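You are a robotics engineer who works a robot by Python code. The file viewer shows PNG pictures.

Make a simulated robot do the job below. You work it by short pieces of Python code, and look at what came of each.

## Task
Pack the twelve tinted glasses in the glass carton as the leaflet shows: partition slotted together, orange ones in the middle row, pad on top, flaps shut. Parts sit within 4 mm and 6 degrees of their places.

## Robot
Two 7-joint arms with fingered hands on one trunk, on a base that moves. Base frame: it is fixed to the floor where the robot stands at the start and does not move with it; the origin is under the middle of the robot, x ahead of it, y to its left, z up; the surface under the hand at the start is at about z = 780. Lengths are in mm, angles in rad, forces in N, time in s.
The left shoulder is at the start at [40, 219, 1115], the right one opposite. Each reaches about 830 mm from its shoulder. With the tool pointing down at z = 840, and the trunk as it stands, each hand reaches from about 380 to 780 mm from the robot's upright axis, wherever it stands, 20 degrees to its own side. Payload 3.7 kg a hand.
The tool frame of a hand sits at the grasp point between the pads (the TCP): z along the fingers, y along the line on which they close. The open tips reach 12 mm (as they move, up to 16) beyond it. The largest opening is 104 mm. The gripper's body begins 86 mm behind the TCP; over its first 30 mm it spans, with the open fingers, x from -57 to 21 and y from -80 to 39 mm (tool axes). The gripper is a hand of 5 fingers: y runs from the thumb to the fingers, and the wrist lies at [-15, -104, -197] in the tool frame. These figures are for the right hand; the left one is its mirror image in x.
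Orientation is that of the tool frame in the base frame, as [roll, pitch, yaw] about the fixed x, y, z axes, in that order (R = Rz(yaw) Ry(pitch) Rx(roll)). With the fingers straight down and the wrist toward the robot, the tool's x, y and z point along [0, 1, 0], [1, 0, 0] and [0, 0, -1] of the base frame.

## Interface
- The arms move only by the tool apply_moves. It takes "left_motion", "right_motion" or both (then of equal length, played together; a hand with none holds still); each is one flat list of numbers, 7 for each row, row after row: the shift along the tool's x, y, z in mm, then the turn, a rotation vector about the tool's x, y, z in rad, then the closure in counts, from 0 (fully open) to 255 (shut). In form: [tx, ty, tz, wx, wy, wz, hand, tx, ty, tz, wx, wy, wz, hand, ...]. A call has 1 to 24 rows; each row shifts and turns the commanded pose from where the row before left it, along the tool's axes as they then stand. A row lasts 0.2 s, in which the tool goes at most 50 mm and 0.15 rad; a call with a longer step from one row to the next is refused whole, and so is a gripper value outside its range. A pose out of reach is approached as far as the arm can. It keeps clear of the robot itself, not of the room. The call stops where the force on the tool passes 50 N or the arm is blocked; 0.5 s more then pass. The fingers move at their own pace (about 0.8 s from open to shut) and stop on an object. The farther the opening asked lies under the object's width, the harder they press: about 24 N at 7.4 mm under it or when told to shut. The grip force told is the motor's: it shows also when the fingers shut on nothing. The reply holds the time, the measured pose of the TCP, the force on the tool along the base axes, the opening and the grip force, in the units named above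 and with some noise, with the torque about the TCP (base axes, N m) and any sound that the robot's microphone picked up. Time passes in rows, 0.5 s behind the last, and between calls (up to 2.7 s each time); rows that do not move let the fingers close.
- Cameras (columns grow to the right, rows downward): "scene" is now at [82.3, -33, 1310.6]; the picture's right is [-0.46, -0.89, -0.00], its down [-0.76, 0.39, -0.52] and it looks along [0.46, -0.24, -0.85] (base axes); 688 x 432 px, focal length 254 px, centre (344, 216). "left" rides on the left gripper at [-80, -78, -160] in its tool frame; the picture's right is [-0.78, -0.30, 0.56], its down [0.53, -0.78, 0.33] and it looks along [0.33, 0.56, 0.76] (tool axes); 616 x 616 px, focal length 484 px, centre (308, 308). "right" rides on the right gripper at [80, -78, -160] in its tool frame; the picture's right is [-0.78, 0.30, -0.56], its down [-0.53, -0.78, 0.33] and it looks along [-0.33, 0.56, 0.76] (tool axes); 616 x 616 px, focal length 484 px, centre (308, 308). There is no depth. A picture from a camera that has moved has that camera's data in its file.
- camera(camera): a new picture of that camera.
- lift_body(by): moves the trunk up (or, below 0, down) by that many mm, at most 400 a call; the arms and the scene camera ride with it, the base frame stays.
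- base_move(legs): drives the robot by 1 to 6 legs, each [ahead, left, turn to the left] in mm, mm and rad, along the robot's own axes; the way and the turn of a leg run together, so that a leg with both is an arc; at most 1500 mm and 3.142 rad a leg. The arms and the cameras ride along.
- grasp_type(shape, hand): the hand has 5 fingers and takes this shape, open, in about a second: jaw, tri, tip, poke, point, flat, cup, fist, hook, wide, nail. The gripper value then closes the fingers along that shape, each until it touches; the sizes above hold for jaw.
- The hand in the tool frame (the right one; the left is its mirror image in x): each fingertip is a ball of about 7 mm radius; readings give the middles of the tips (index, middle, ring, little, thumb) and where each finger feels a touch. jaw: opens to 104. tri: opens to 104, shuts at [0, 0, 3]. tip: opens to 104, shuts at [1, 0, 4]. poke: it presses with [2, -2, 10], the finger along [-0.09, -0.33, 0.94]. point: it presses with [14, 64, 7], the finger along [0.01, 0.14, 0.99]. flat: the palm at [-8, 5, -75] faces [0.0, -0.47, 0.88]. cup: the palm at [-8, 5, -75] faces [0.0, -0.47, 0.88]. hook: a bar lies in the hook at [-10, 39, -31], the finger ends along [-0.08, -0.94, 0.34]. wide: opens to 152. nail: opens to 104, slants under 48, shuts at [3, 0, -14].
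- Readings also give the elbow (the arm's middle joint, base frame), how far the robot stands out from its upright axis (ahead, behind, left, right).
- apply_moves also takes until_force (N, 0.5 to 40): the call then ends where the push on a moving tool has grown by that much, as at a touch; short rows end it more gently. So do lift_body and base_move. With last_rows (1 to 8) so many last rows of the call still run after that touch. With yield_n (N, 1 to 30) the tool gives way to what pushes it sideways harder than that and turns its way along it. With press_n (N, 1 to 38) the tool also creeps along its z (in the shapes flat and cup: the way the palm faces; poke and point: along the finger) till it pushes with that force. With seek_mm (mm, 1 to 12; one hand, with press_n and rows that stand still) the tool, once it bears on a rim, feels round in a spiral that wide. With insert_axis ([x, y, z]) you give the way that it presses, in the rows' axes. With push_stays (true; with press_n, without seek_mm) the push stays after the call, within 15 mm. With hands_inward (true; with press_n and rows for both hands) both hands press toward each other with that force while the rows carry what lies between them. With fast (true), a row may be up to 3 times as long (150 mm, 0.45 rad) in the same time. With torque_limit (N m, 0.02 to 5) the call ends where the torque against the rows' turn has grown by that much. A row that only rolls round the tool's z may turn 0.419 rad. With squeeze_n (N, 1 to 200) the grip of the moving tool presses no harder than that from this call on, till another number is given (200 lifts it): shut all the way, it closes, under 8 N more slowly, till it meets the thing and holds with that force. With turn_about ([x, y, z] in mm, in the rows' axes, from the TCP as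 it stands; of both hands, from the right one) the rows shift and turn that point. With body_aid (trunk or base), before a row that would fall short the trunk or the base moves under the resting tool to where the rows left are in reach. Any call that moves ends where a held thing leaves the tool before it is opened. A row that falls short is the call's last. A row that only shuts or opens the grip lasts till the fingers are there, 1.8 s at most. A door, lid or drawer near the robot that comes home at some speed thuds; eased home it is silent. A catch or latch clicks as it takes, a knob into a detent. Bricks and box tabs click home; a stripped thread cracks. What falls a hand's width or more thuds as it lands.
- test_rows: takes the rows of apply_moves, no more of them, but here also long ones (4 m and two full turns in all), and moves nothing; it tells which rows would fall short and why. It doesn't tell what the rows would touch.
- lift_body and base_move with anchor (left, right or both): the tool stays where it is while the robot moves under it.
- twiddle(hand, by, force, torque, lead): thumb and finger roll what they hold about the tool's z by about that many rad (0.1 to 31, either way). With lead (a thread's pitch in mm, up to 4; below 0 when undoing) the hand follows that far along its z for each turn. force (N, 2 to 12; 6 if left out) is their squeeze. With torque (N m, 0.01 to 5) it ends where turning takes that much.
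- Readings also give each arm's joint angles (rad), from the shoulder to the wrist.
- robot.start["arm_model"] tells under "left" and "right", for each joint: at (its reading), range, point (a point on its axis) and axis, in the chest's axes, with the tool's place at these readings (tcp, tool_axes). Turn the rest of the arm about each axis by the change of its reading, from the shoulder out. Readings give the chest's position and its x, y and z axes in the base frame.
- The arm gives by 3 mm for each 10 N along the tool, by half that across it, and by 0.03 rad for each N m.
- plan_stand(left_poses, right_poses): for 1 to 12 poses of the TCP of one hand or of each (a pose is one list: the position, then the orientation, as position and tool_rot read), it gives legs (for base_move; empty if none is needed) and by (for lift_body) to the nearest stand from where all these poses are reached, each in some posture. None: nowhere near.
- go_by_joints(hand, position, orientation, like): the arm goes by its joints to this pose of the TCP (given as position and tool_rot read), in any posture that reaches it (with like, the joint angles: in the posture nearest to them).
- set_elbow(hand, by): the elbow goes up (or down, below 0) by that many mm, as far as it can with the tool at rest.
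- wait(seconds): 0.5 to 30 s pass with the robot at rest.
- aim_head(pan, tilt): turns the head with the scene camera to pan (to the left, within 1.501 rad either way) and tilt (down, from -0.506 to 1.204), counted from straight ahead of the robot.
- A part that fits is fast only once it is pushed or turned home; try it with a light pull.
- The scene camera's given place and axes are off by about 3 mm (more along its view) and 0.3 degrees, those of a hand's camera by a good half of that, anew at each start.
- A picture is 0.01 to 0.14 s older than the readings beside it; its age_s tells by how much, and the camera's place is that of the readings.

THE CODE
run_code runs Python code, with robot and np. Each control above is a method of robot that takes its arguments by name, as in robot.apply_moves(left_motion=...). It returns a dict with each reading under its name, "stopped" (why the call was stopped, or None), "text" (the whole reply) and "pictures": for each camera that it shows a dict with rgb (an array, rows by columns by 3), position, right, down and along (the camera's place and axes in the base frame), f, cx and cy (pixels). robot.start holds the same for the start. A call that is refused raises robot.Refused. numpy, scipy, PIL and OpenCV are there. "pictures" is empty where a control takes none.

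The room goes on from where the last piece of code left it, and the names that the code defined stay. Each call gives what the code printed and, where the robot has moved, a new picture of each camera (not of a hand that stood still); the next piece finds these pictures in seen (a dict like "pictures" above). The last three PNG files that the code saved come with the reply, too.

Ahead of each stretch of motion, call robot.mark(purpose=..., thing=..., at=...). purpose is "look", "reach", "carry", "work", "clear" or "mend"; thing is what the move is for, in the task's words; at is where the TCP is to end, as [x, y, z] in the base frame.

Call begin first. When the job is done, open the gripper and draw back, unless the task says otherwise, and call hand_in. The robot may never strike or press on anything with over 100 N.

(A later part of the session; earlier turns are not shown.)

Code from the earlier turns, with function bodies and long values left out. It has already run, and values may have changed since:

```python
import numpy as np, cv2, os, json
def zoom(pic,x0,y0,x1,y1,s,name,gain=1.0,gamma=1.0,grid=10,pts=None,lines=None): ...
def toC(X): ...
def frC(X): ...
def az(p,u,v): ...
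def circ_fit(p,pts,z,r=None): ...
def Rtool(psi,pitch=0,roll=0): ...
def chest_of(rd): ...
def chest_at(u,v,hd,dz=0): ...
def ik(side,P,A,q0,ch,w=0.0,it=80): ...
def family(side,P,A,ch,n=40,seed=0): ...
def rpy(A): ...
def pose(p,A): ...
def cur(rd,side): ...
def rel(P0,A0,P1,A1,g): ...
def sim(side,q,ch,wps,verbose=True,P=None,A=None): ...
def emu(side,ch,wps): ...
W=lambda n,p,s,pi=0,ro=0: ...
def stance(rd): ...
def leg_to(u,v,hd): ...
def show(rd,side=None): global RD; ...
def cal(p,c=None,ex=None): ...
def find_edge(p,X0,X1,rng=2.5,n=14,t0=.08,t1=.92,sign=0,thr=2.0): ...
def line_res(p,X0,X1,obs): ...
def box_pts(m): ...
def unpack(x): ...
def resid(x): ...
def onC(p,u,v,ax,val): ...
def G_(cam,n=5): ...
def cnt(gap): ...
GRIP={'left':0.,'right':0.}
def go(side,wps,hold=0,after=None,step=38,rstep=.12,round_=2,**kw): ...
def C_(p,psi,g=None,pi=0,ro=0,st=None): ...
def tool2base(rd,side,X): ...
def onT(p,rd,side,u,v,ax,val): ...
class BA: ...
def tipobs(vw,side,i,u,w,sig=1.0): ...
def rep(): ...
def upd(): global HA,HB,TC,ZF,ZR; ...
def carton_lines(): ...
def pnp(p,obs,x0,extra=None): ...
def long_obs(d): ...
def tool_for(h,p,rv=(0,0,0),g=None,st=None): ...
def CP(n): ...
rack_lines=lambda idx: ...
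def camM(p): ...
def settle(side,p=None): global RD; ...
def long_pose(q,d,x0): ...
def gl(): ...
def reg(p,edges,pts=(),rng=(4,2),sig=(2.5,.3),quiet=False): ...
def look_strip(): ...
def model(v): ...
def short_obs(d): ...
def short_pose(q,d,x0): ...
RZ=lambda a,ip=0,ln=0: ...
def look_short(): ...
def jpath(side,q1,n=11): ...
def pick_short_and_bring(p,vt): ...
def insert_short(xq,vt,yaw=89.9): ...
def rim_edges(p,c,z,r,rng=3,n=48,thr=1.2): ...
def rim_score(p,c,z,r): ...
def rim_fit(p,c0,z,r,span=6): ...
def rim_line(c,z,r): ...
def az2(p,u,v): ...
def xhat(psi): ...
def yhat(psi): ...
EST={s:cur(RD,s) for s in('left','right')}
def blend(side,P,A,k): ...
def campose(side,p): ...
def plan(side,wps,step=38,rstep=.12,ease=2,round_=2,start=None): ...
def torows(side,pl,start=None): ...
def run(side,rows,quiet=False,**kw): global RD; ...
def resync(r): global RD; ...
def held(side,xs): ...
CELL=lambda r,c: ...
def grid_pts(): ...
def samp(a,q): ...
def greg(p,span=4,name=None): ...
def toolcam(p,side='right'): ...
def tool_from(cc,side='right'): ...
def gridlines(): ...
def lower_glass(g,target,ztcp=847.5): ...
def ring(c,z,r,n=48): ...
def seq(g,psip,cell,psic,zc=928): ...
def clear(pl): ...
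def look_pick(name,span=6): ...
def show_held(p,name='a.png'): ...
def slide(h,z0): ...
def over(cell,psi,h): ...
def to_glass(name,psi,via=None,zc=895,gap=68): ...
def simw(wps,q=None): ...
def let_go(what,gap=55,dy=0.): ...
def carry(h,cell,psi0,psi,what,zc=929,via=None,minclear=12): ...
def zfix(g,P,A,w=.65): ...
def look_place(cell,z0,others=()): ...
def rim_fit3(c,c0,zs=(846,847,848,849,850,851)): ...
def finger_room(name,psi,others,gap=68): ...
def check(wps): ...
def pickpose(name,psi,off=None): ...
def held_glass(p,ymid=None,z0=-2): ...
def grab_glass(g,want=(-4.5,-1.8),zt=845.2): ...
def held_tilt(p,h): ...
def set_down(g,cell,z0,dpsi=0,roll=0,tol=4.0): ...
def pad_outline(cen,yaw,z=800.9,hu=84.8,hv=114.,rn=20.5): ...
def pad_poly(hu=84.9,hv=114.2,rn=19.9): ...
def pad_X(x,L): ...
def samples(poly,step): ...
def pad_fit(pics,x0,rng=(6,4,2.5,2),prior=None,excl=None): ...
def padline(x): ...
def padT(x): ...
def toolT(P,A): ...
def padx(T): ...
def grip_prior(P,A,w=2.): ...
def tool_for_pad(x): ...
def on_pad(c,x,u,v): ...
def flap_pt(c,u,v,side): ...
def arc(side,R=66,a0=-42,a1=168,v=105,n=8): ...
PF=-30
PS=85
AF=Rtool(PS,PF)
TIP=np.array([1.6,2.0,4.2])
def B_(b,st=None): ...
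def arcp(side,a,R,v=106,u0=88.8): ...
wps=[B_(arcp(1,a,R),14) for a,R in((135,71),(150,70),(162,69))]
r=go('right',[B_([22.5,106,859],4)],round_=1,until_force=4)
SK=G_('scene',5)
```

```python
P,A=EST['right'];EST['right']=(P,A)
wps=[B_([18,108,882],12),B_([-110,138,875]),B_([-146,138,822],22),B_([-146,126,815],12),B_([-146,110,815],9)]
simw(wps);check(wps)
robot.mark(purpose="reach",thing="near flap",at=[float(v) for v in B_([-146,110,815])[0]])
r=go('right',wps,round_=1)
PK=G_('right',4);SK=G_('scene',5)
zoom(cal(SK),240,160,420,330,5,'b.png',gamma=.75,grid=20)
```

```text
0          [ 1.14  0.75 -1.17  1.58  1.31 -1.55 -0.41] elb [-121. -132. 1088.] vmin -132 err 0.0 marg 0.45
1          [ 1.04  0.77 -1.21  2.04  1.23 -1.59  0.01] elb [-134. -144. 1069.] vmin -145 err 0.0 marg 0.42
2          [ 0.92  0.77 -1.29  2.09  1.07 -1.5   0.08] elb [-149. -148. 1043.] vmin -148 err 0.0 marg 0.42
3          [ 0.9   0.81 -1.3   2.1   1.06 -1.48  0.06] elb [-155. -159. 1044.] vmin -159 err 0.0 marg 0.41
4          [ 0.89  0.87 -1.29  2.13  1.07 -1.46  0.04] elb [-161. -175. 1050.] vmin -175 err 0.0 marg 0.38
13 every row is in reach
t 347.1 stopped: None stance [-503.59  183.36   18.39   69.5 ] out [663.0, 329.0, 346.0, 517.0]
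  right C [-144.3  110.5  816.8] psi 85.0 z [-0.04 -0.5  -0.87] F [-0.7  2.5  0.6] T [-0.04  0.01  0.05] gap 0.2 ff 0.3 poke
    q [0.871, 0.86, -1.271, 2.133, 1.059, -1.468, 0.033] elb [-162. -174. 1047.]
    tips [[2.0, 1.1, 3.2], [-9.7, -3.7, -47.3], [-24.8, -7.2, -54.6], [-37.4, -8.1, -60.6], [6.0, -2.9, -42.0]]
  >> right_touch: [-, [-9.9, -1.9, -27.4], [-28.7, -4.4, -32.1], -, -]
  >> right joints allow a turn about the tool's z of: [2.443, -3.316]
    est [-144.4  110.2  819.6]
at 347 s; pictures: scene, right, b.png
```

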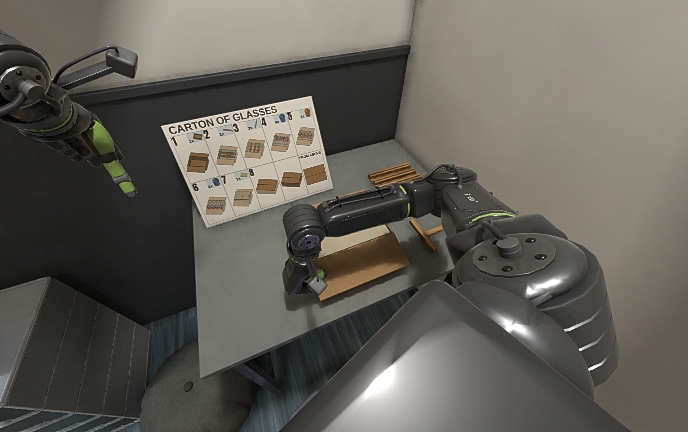

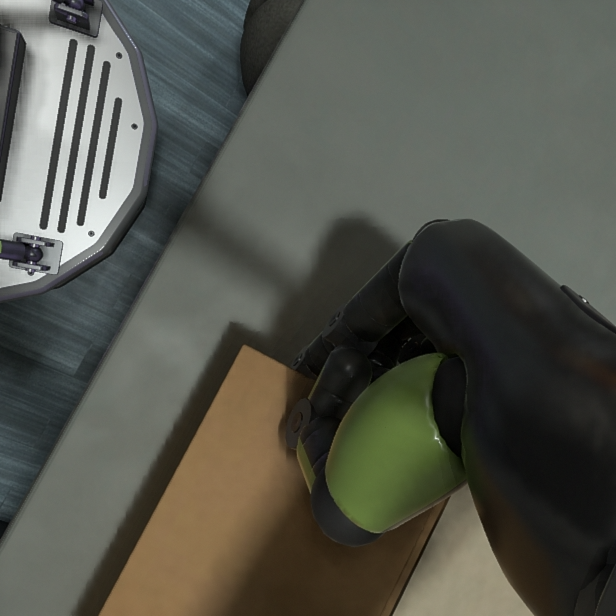

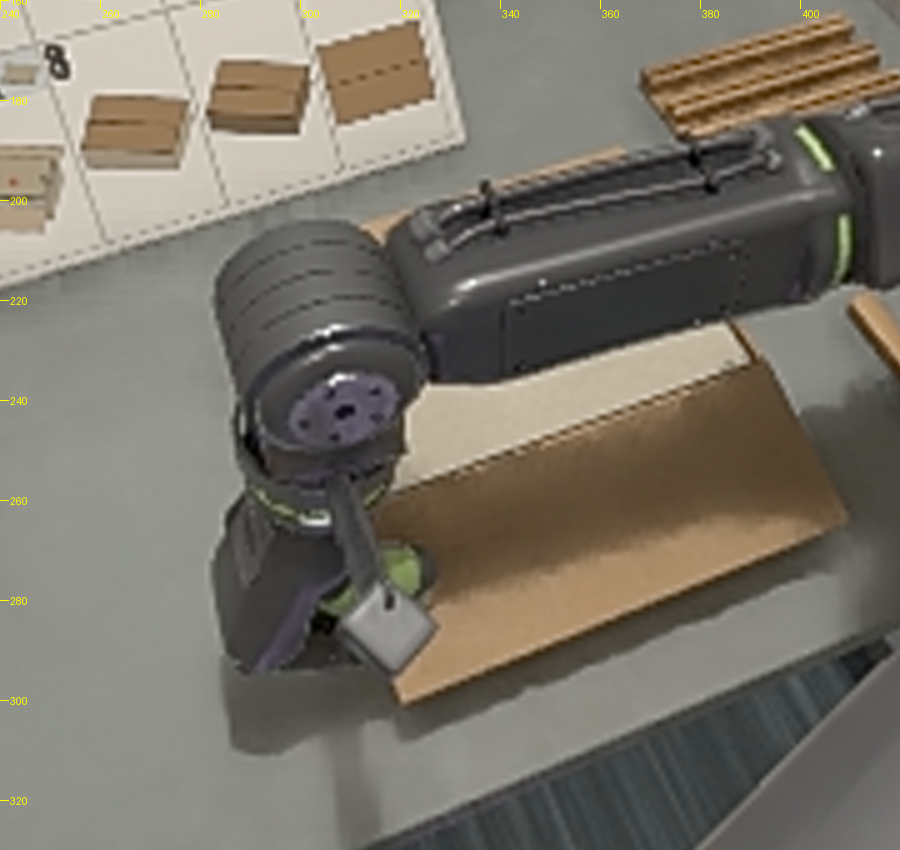

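```python
robot.mark(purpose="work",thing="near flap",at=[float(v) for v in B_([-21,108,865])[0]])
wps=[B_(arcp(-1,a,R,v),15) for a,R,v in((-25,71,110),(-10,72,110),(5,72,109.5),(20,72,109),(35,72,109),(50,72.5,109),(65,73,109),(80,73,109),(95,73,108.5),(110,73,108),(125,72,107),(140,71,106),(152,70,106),(162,69,106))]
print(len(plan('right',wps,round_=1)));check(wps)
r=go('right',wps,round_=1)
PK=G_('right',4);SK=G_('scene',5)
zoom(cal(SK),240,160,420,330,5,'b.png',gamma=.75,grid=20)
```

```text
18
19 every row is in reach
t 351.2 stopped: None stance [-503.91  182.8    18.37   69.8 ] out [662.0, 329.0, 345.0, 511.0]
  right C [-19.4 104.3 878.4] psi 84.9 z [-0.04 -0.5  -0.87] F [1.  0.2 0.9] T [-0.02 -0.01  0.03] gap 0.2 ff 0.0 poke
    q [1.077, 0.801, -1.155, 1.756, 1.279, -1.557, -0.295] elb [-130. -150. 1080.]
    tips [[2.0, 1.1, 3.2], [-8.4, -2.9, -48.3], [-24.8, -7.2, -54.6], [-37.4, -8.1, -60.6], [6.0, -2.9, -42.0]]
  >> right_touch: [[5.3, 4.5, 11.2], -, -, -, -]
  >> right joints allow a turn about the tool's z of: [3.142, -2.618]
    est [-20.4 105.8 880.5]
at 351 s; pictures: scene, right, b.png
```

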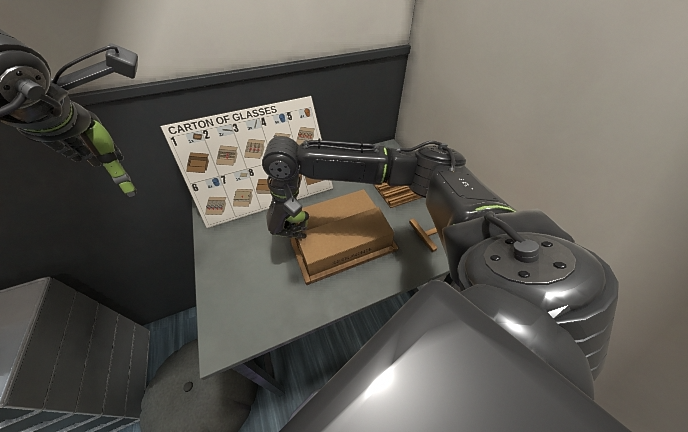

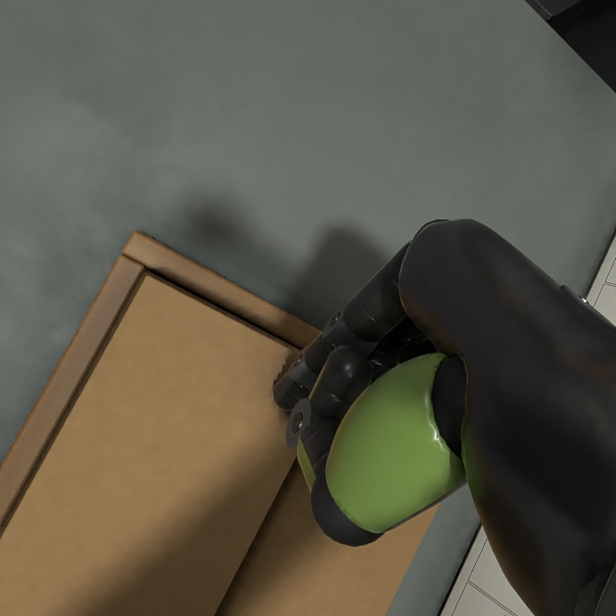

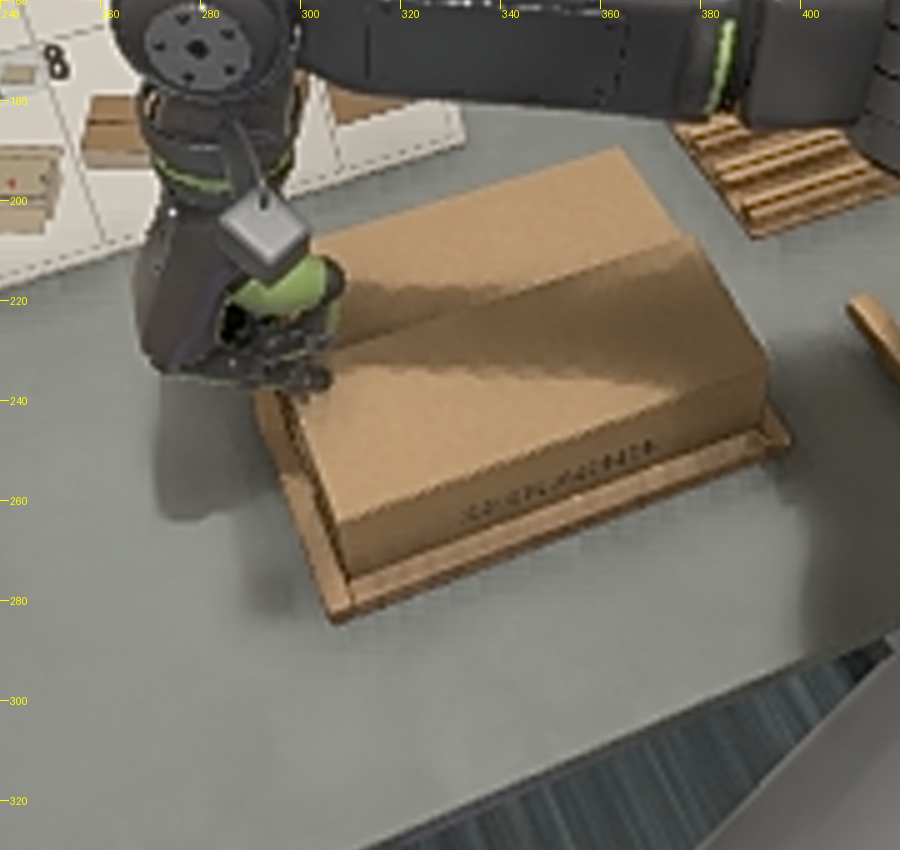

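```python
r=go('right',[B_([-20,106,859],2.2)],round_=1,until_force=4.5)
print('ball',toC(np.array(r['right_position'])+AF@np.array(r['right_fingertips'][0])).round(1))
PK=G_('right',4);zoom(PK,100,200,450,616,2.2,'a.png',gamma=.7,grid=0)
```

```text
t 353.5 stopped: stopped in row 9 (right hand): the force on the tool changed by as much as was asked; the commanded pose now lies on the row's line, as far along as the tool got stance [-504.23  182.95   18.37   69.8 ] out [662.0, 329.0, 346.0, 509.0]
  right C [-16.2 105.7 866.1] psi 84.9 z [-0.04 -0.5  -0.87] F [-0.2 -0.5  3.2] T [ 0.04  0.03 -0.02] gap 0.2 ff 0.1 poke
    q [1.058, 0.794, -1.162, 1.733, 1.262, -1.534, -0.309] elb [-135. -149. 1076.]
    tips [[3.4, -2.3, 2.0], [-8.4, -2.9, -48.3], [-24.8, -7.2, -54.6], [-37.4, -8.1, -60.6], [6.0, -2.9, -42.0]]
  >> right_touch: [[5.4, 1.1, 10.1], -, -, -, -]
  >> right joints allow a turn about the tool's z of: [3.142, -2.618]
  >> heard: thud
  >> stopped in row 9 (right hand): the force on the tool changed by as much as was asked; the commanded pose now lies on the row's line, as far along as the tool got
    est [-16.2 105.7 866.1]
ball [-19.8 103.  865.5]
at 353 s; pictures: scene, right, a.png
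```

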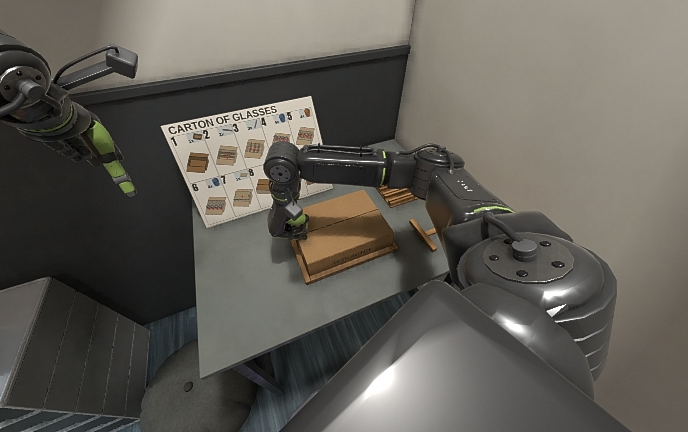

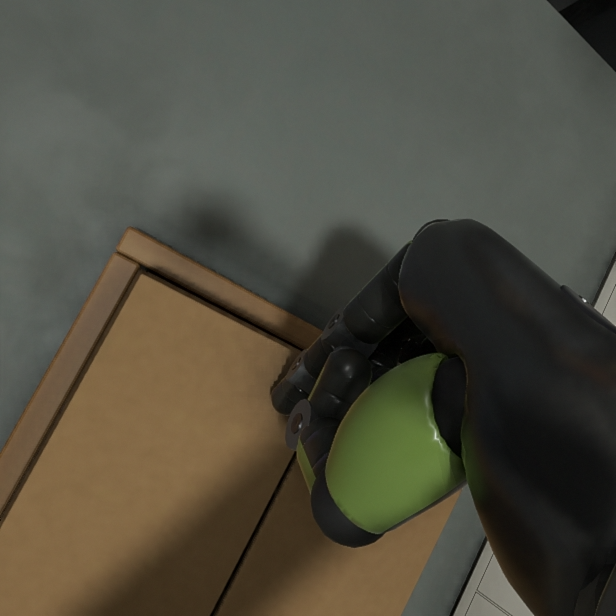

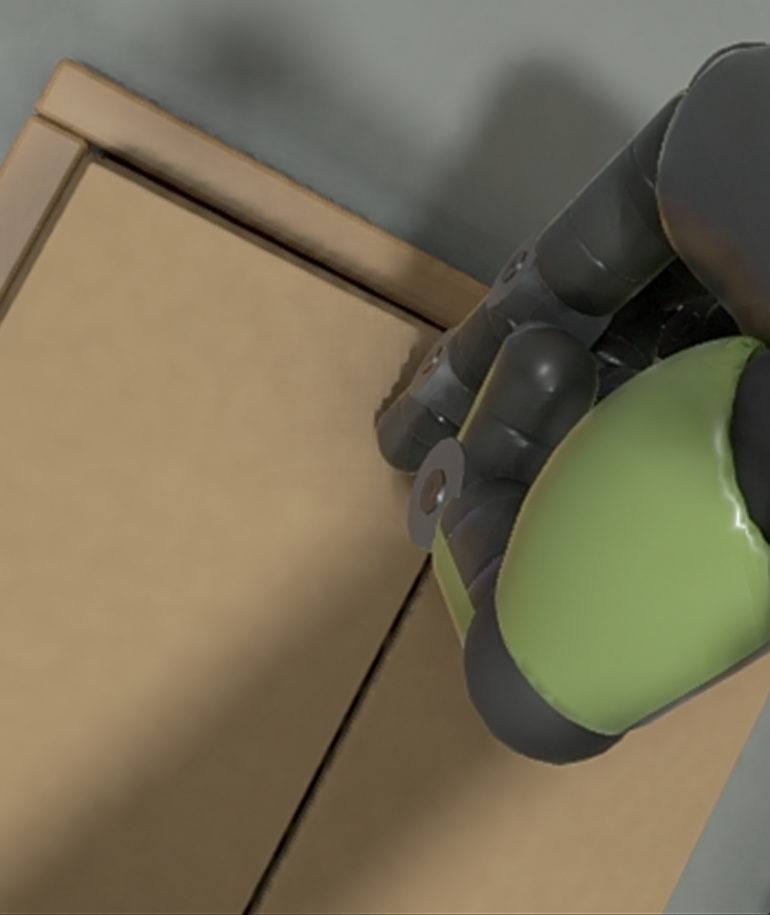

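```python
P,A=EST['right']
wps=[(P+[0,0,30],A,None,16),C_([-50,30,950],60,None,-10),C_([-75,-130,985],35,None,0)]
simw(wps);check(wps)
robot.mark(purpose="clear",thing="shut carton",at=[float(v) for v in wps[-1][0]])
r=go('right',wps,quiet=True)
r=robot.grasp_type(shape='jaw',hand='right');GRIP['right']=0.;show(r)
PE=G_('right',6);SE=G_('scene',8)
top_=[frC([[88.8+.8,119.3,858.2],[88.8+.8,-119,858.2]]),frC([[.8,119.3,858.2],[.8,-119,858.2]]),frC([[-88.8+.8,119.3,858.2],[-88.8+.8,-119,858.2]])]
zoom(cal(SE),260,170,420,300,6,'b.png',gamma=.75,grid=0)
zoom(cal(PE),0,0,450,616,1.8,'a.png',gamma=.7,grid=0,lines=top_)
```

```text
0          [ 1.1   0.8  -1.14  1.75  1.31 -1.59 -0.3 ] elb [-130. -149. 1086.] vmin -149 err 0.0 marg 0.42
1          [ 0.9   1.36 -0.91  2.14  1.46 -1.17  0.  ] elb [-234. -280. 1143.] vmin -280 err 0.0 marg 0.38
2          [ 0.9   2.08 -1.16  2.2   1.84 -0.6  -0.2 ] elb [-406. -315. 1276.] vmin -319 err 0.0 marg 0.29
13 every row is in reach
t 357.5 stopped: None stance [-504.91  179.61   18.37   72.7 ] out [662.0, 327.0, 345.0, 573.0]
  left C [  46.   376.  1117.4] psi 18.4 z [-0. -0. -1.] F [ 0.2  0.2 -1.1] T [-0.03  0.01 -0.03] gap 104.1 ff 0.1 jaw
    q [1.754, 0.251, -1.417, 1.374, -2.014, 1.513, -2.042] elb [-267.  557. 1248.]
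    tips [[-6.8, 58.2, 3.1], [11.0, 57.8, 3.9], [28.1, 60.0, 0.7], [43.1, 57.1, -19.6], [-0.3, -58.9, 1.8]]
  right C [ -75.1 -131.4  984.5] psi 35.2 z [ 0. -0. -1.] F [-0.5  0.4  0.9] T [ 0.   -0.01 -0.03] gap 92.8 ff 0.0 jaw
    q [0.929, 2.066, -1.176, 2.21, 1.81, -0.609, -0.185] elb [-407. -319. 1274.]
    tips [[5.2, 58.0, 3.4], [-11.0, 51.7, 4.0], [-27.6, 49.9, 2.5], [-44.8, 48.4, -13.5], [-0.1, -55.6, 3.1]]
at 358 s; pictures: scene, right, b.png, a.png
```

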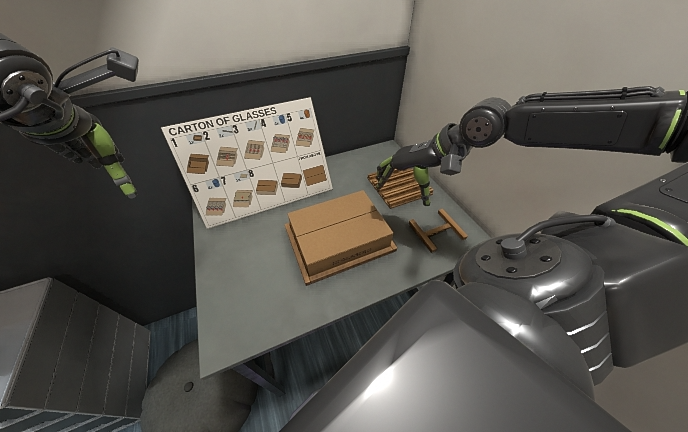

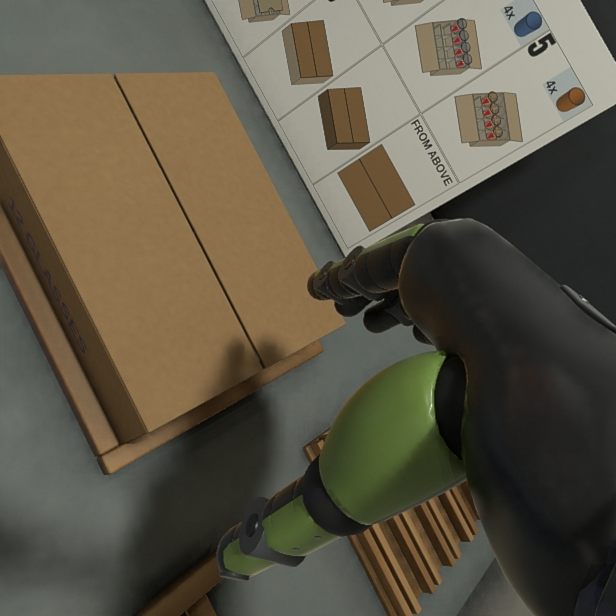

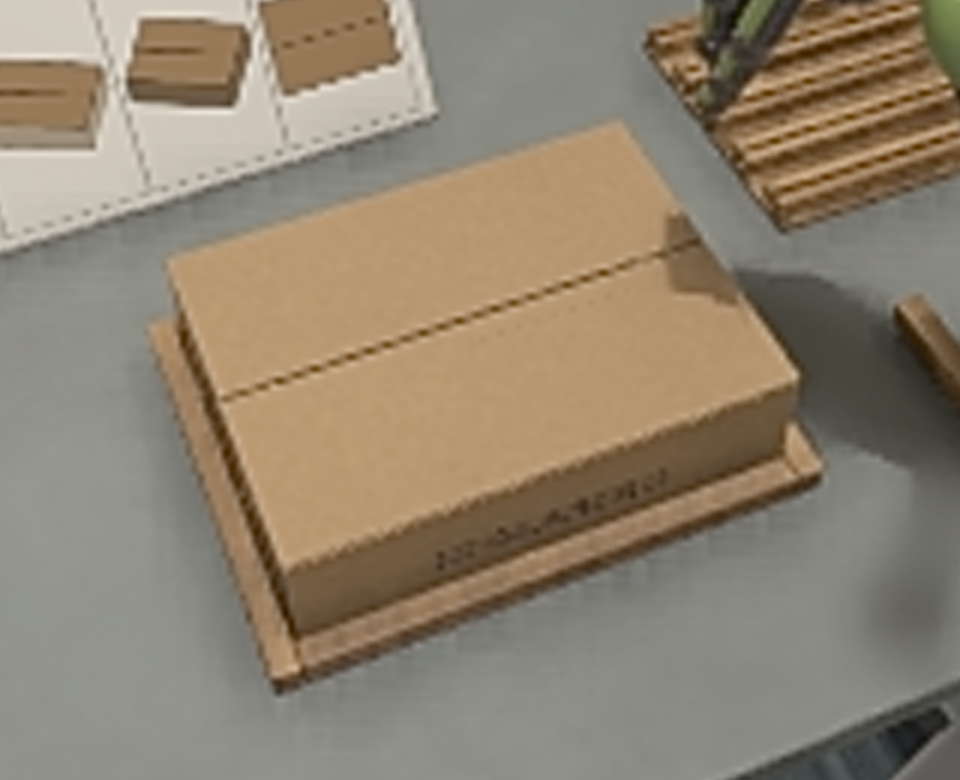

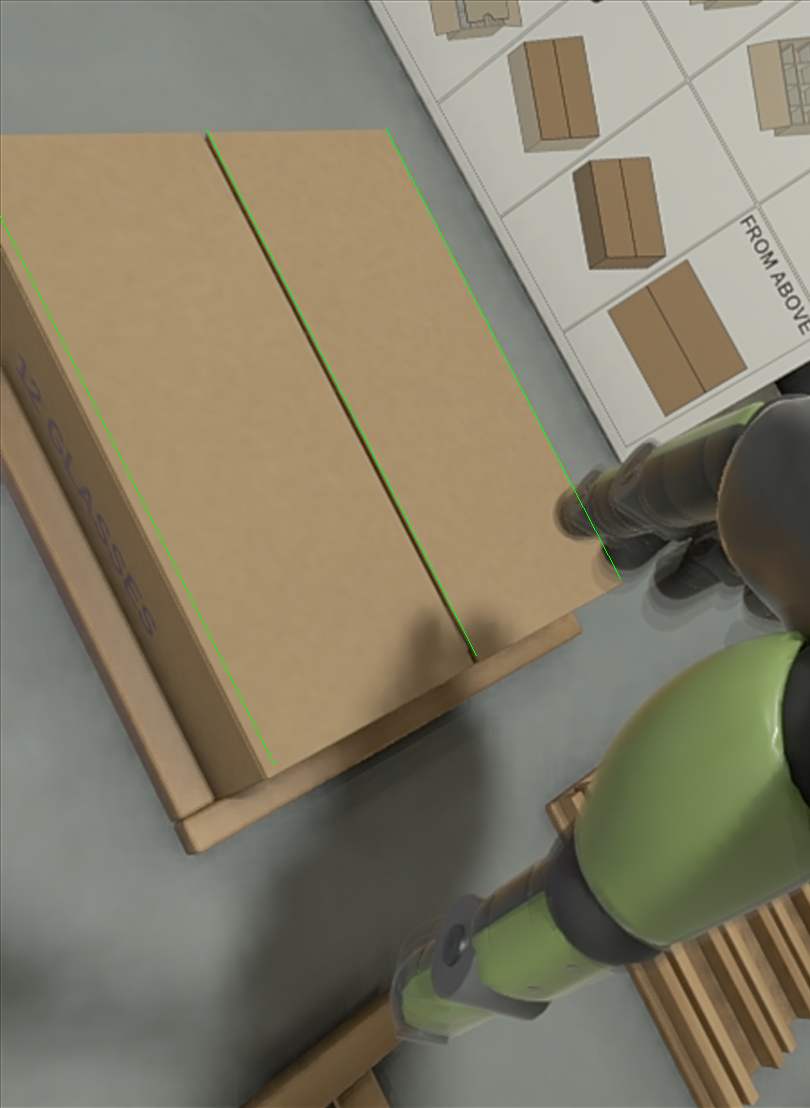

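Request:
hand_in()

```text
Handed in.
```

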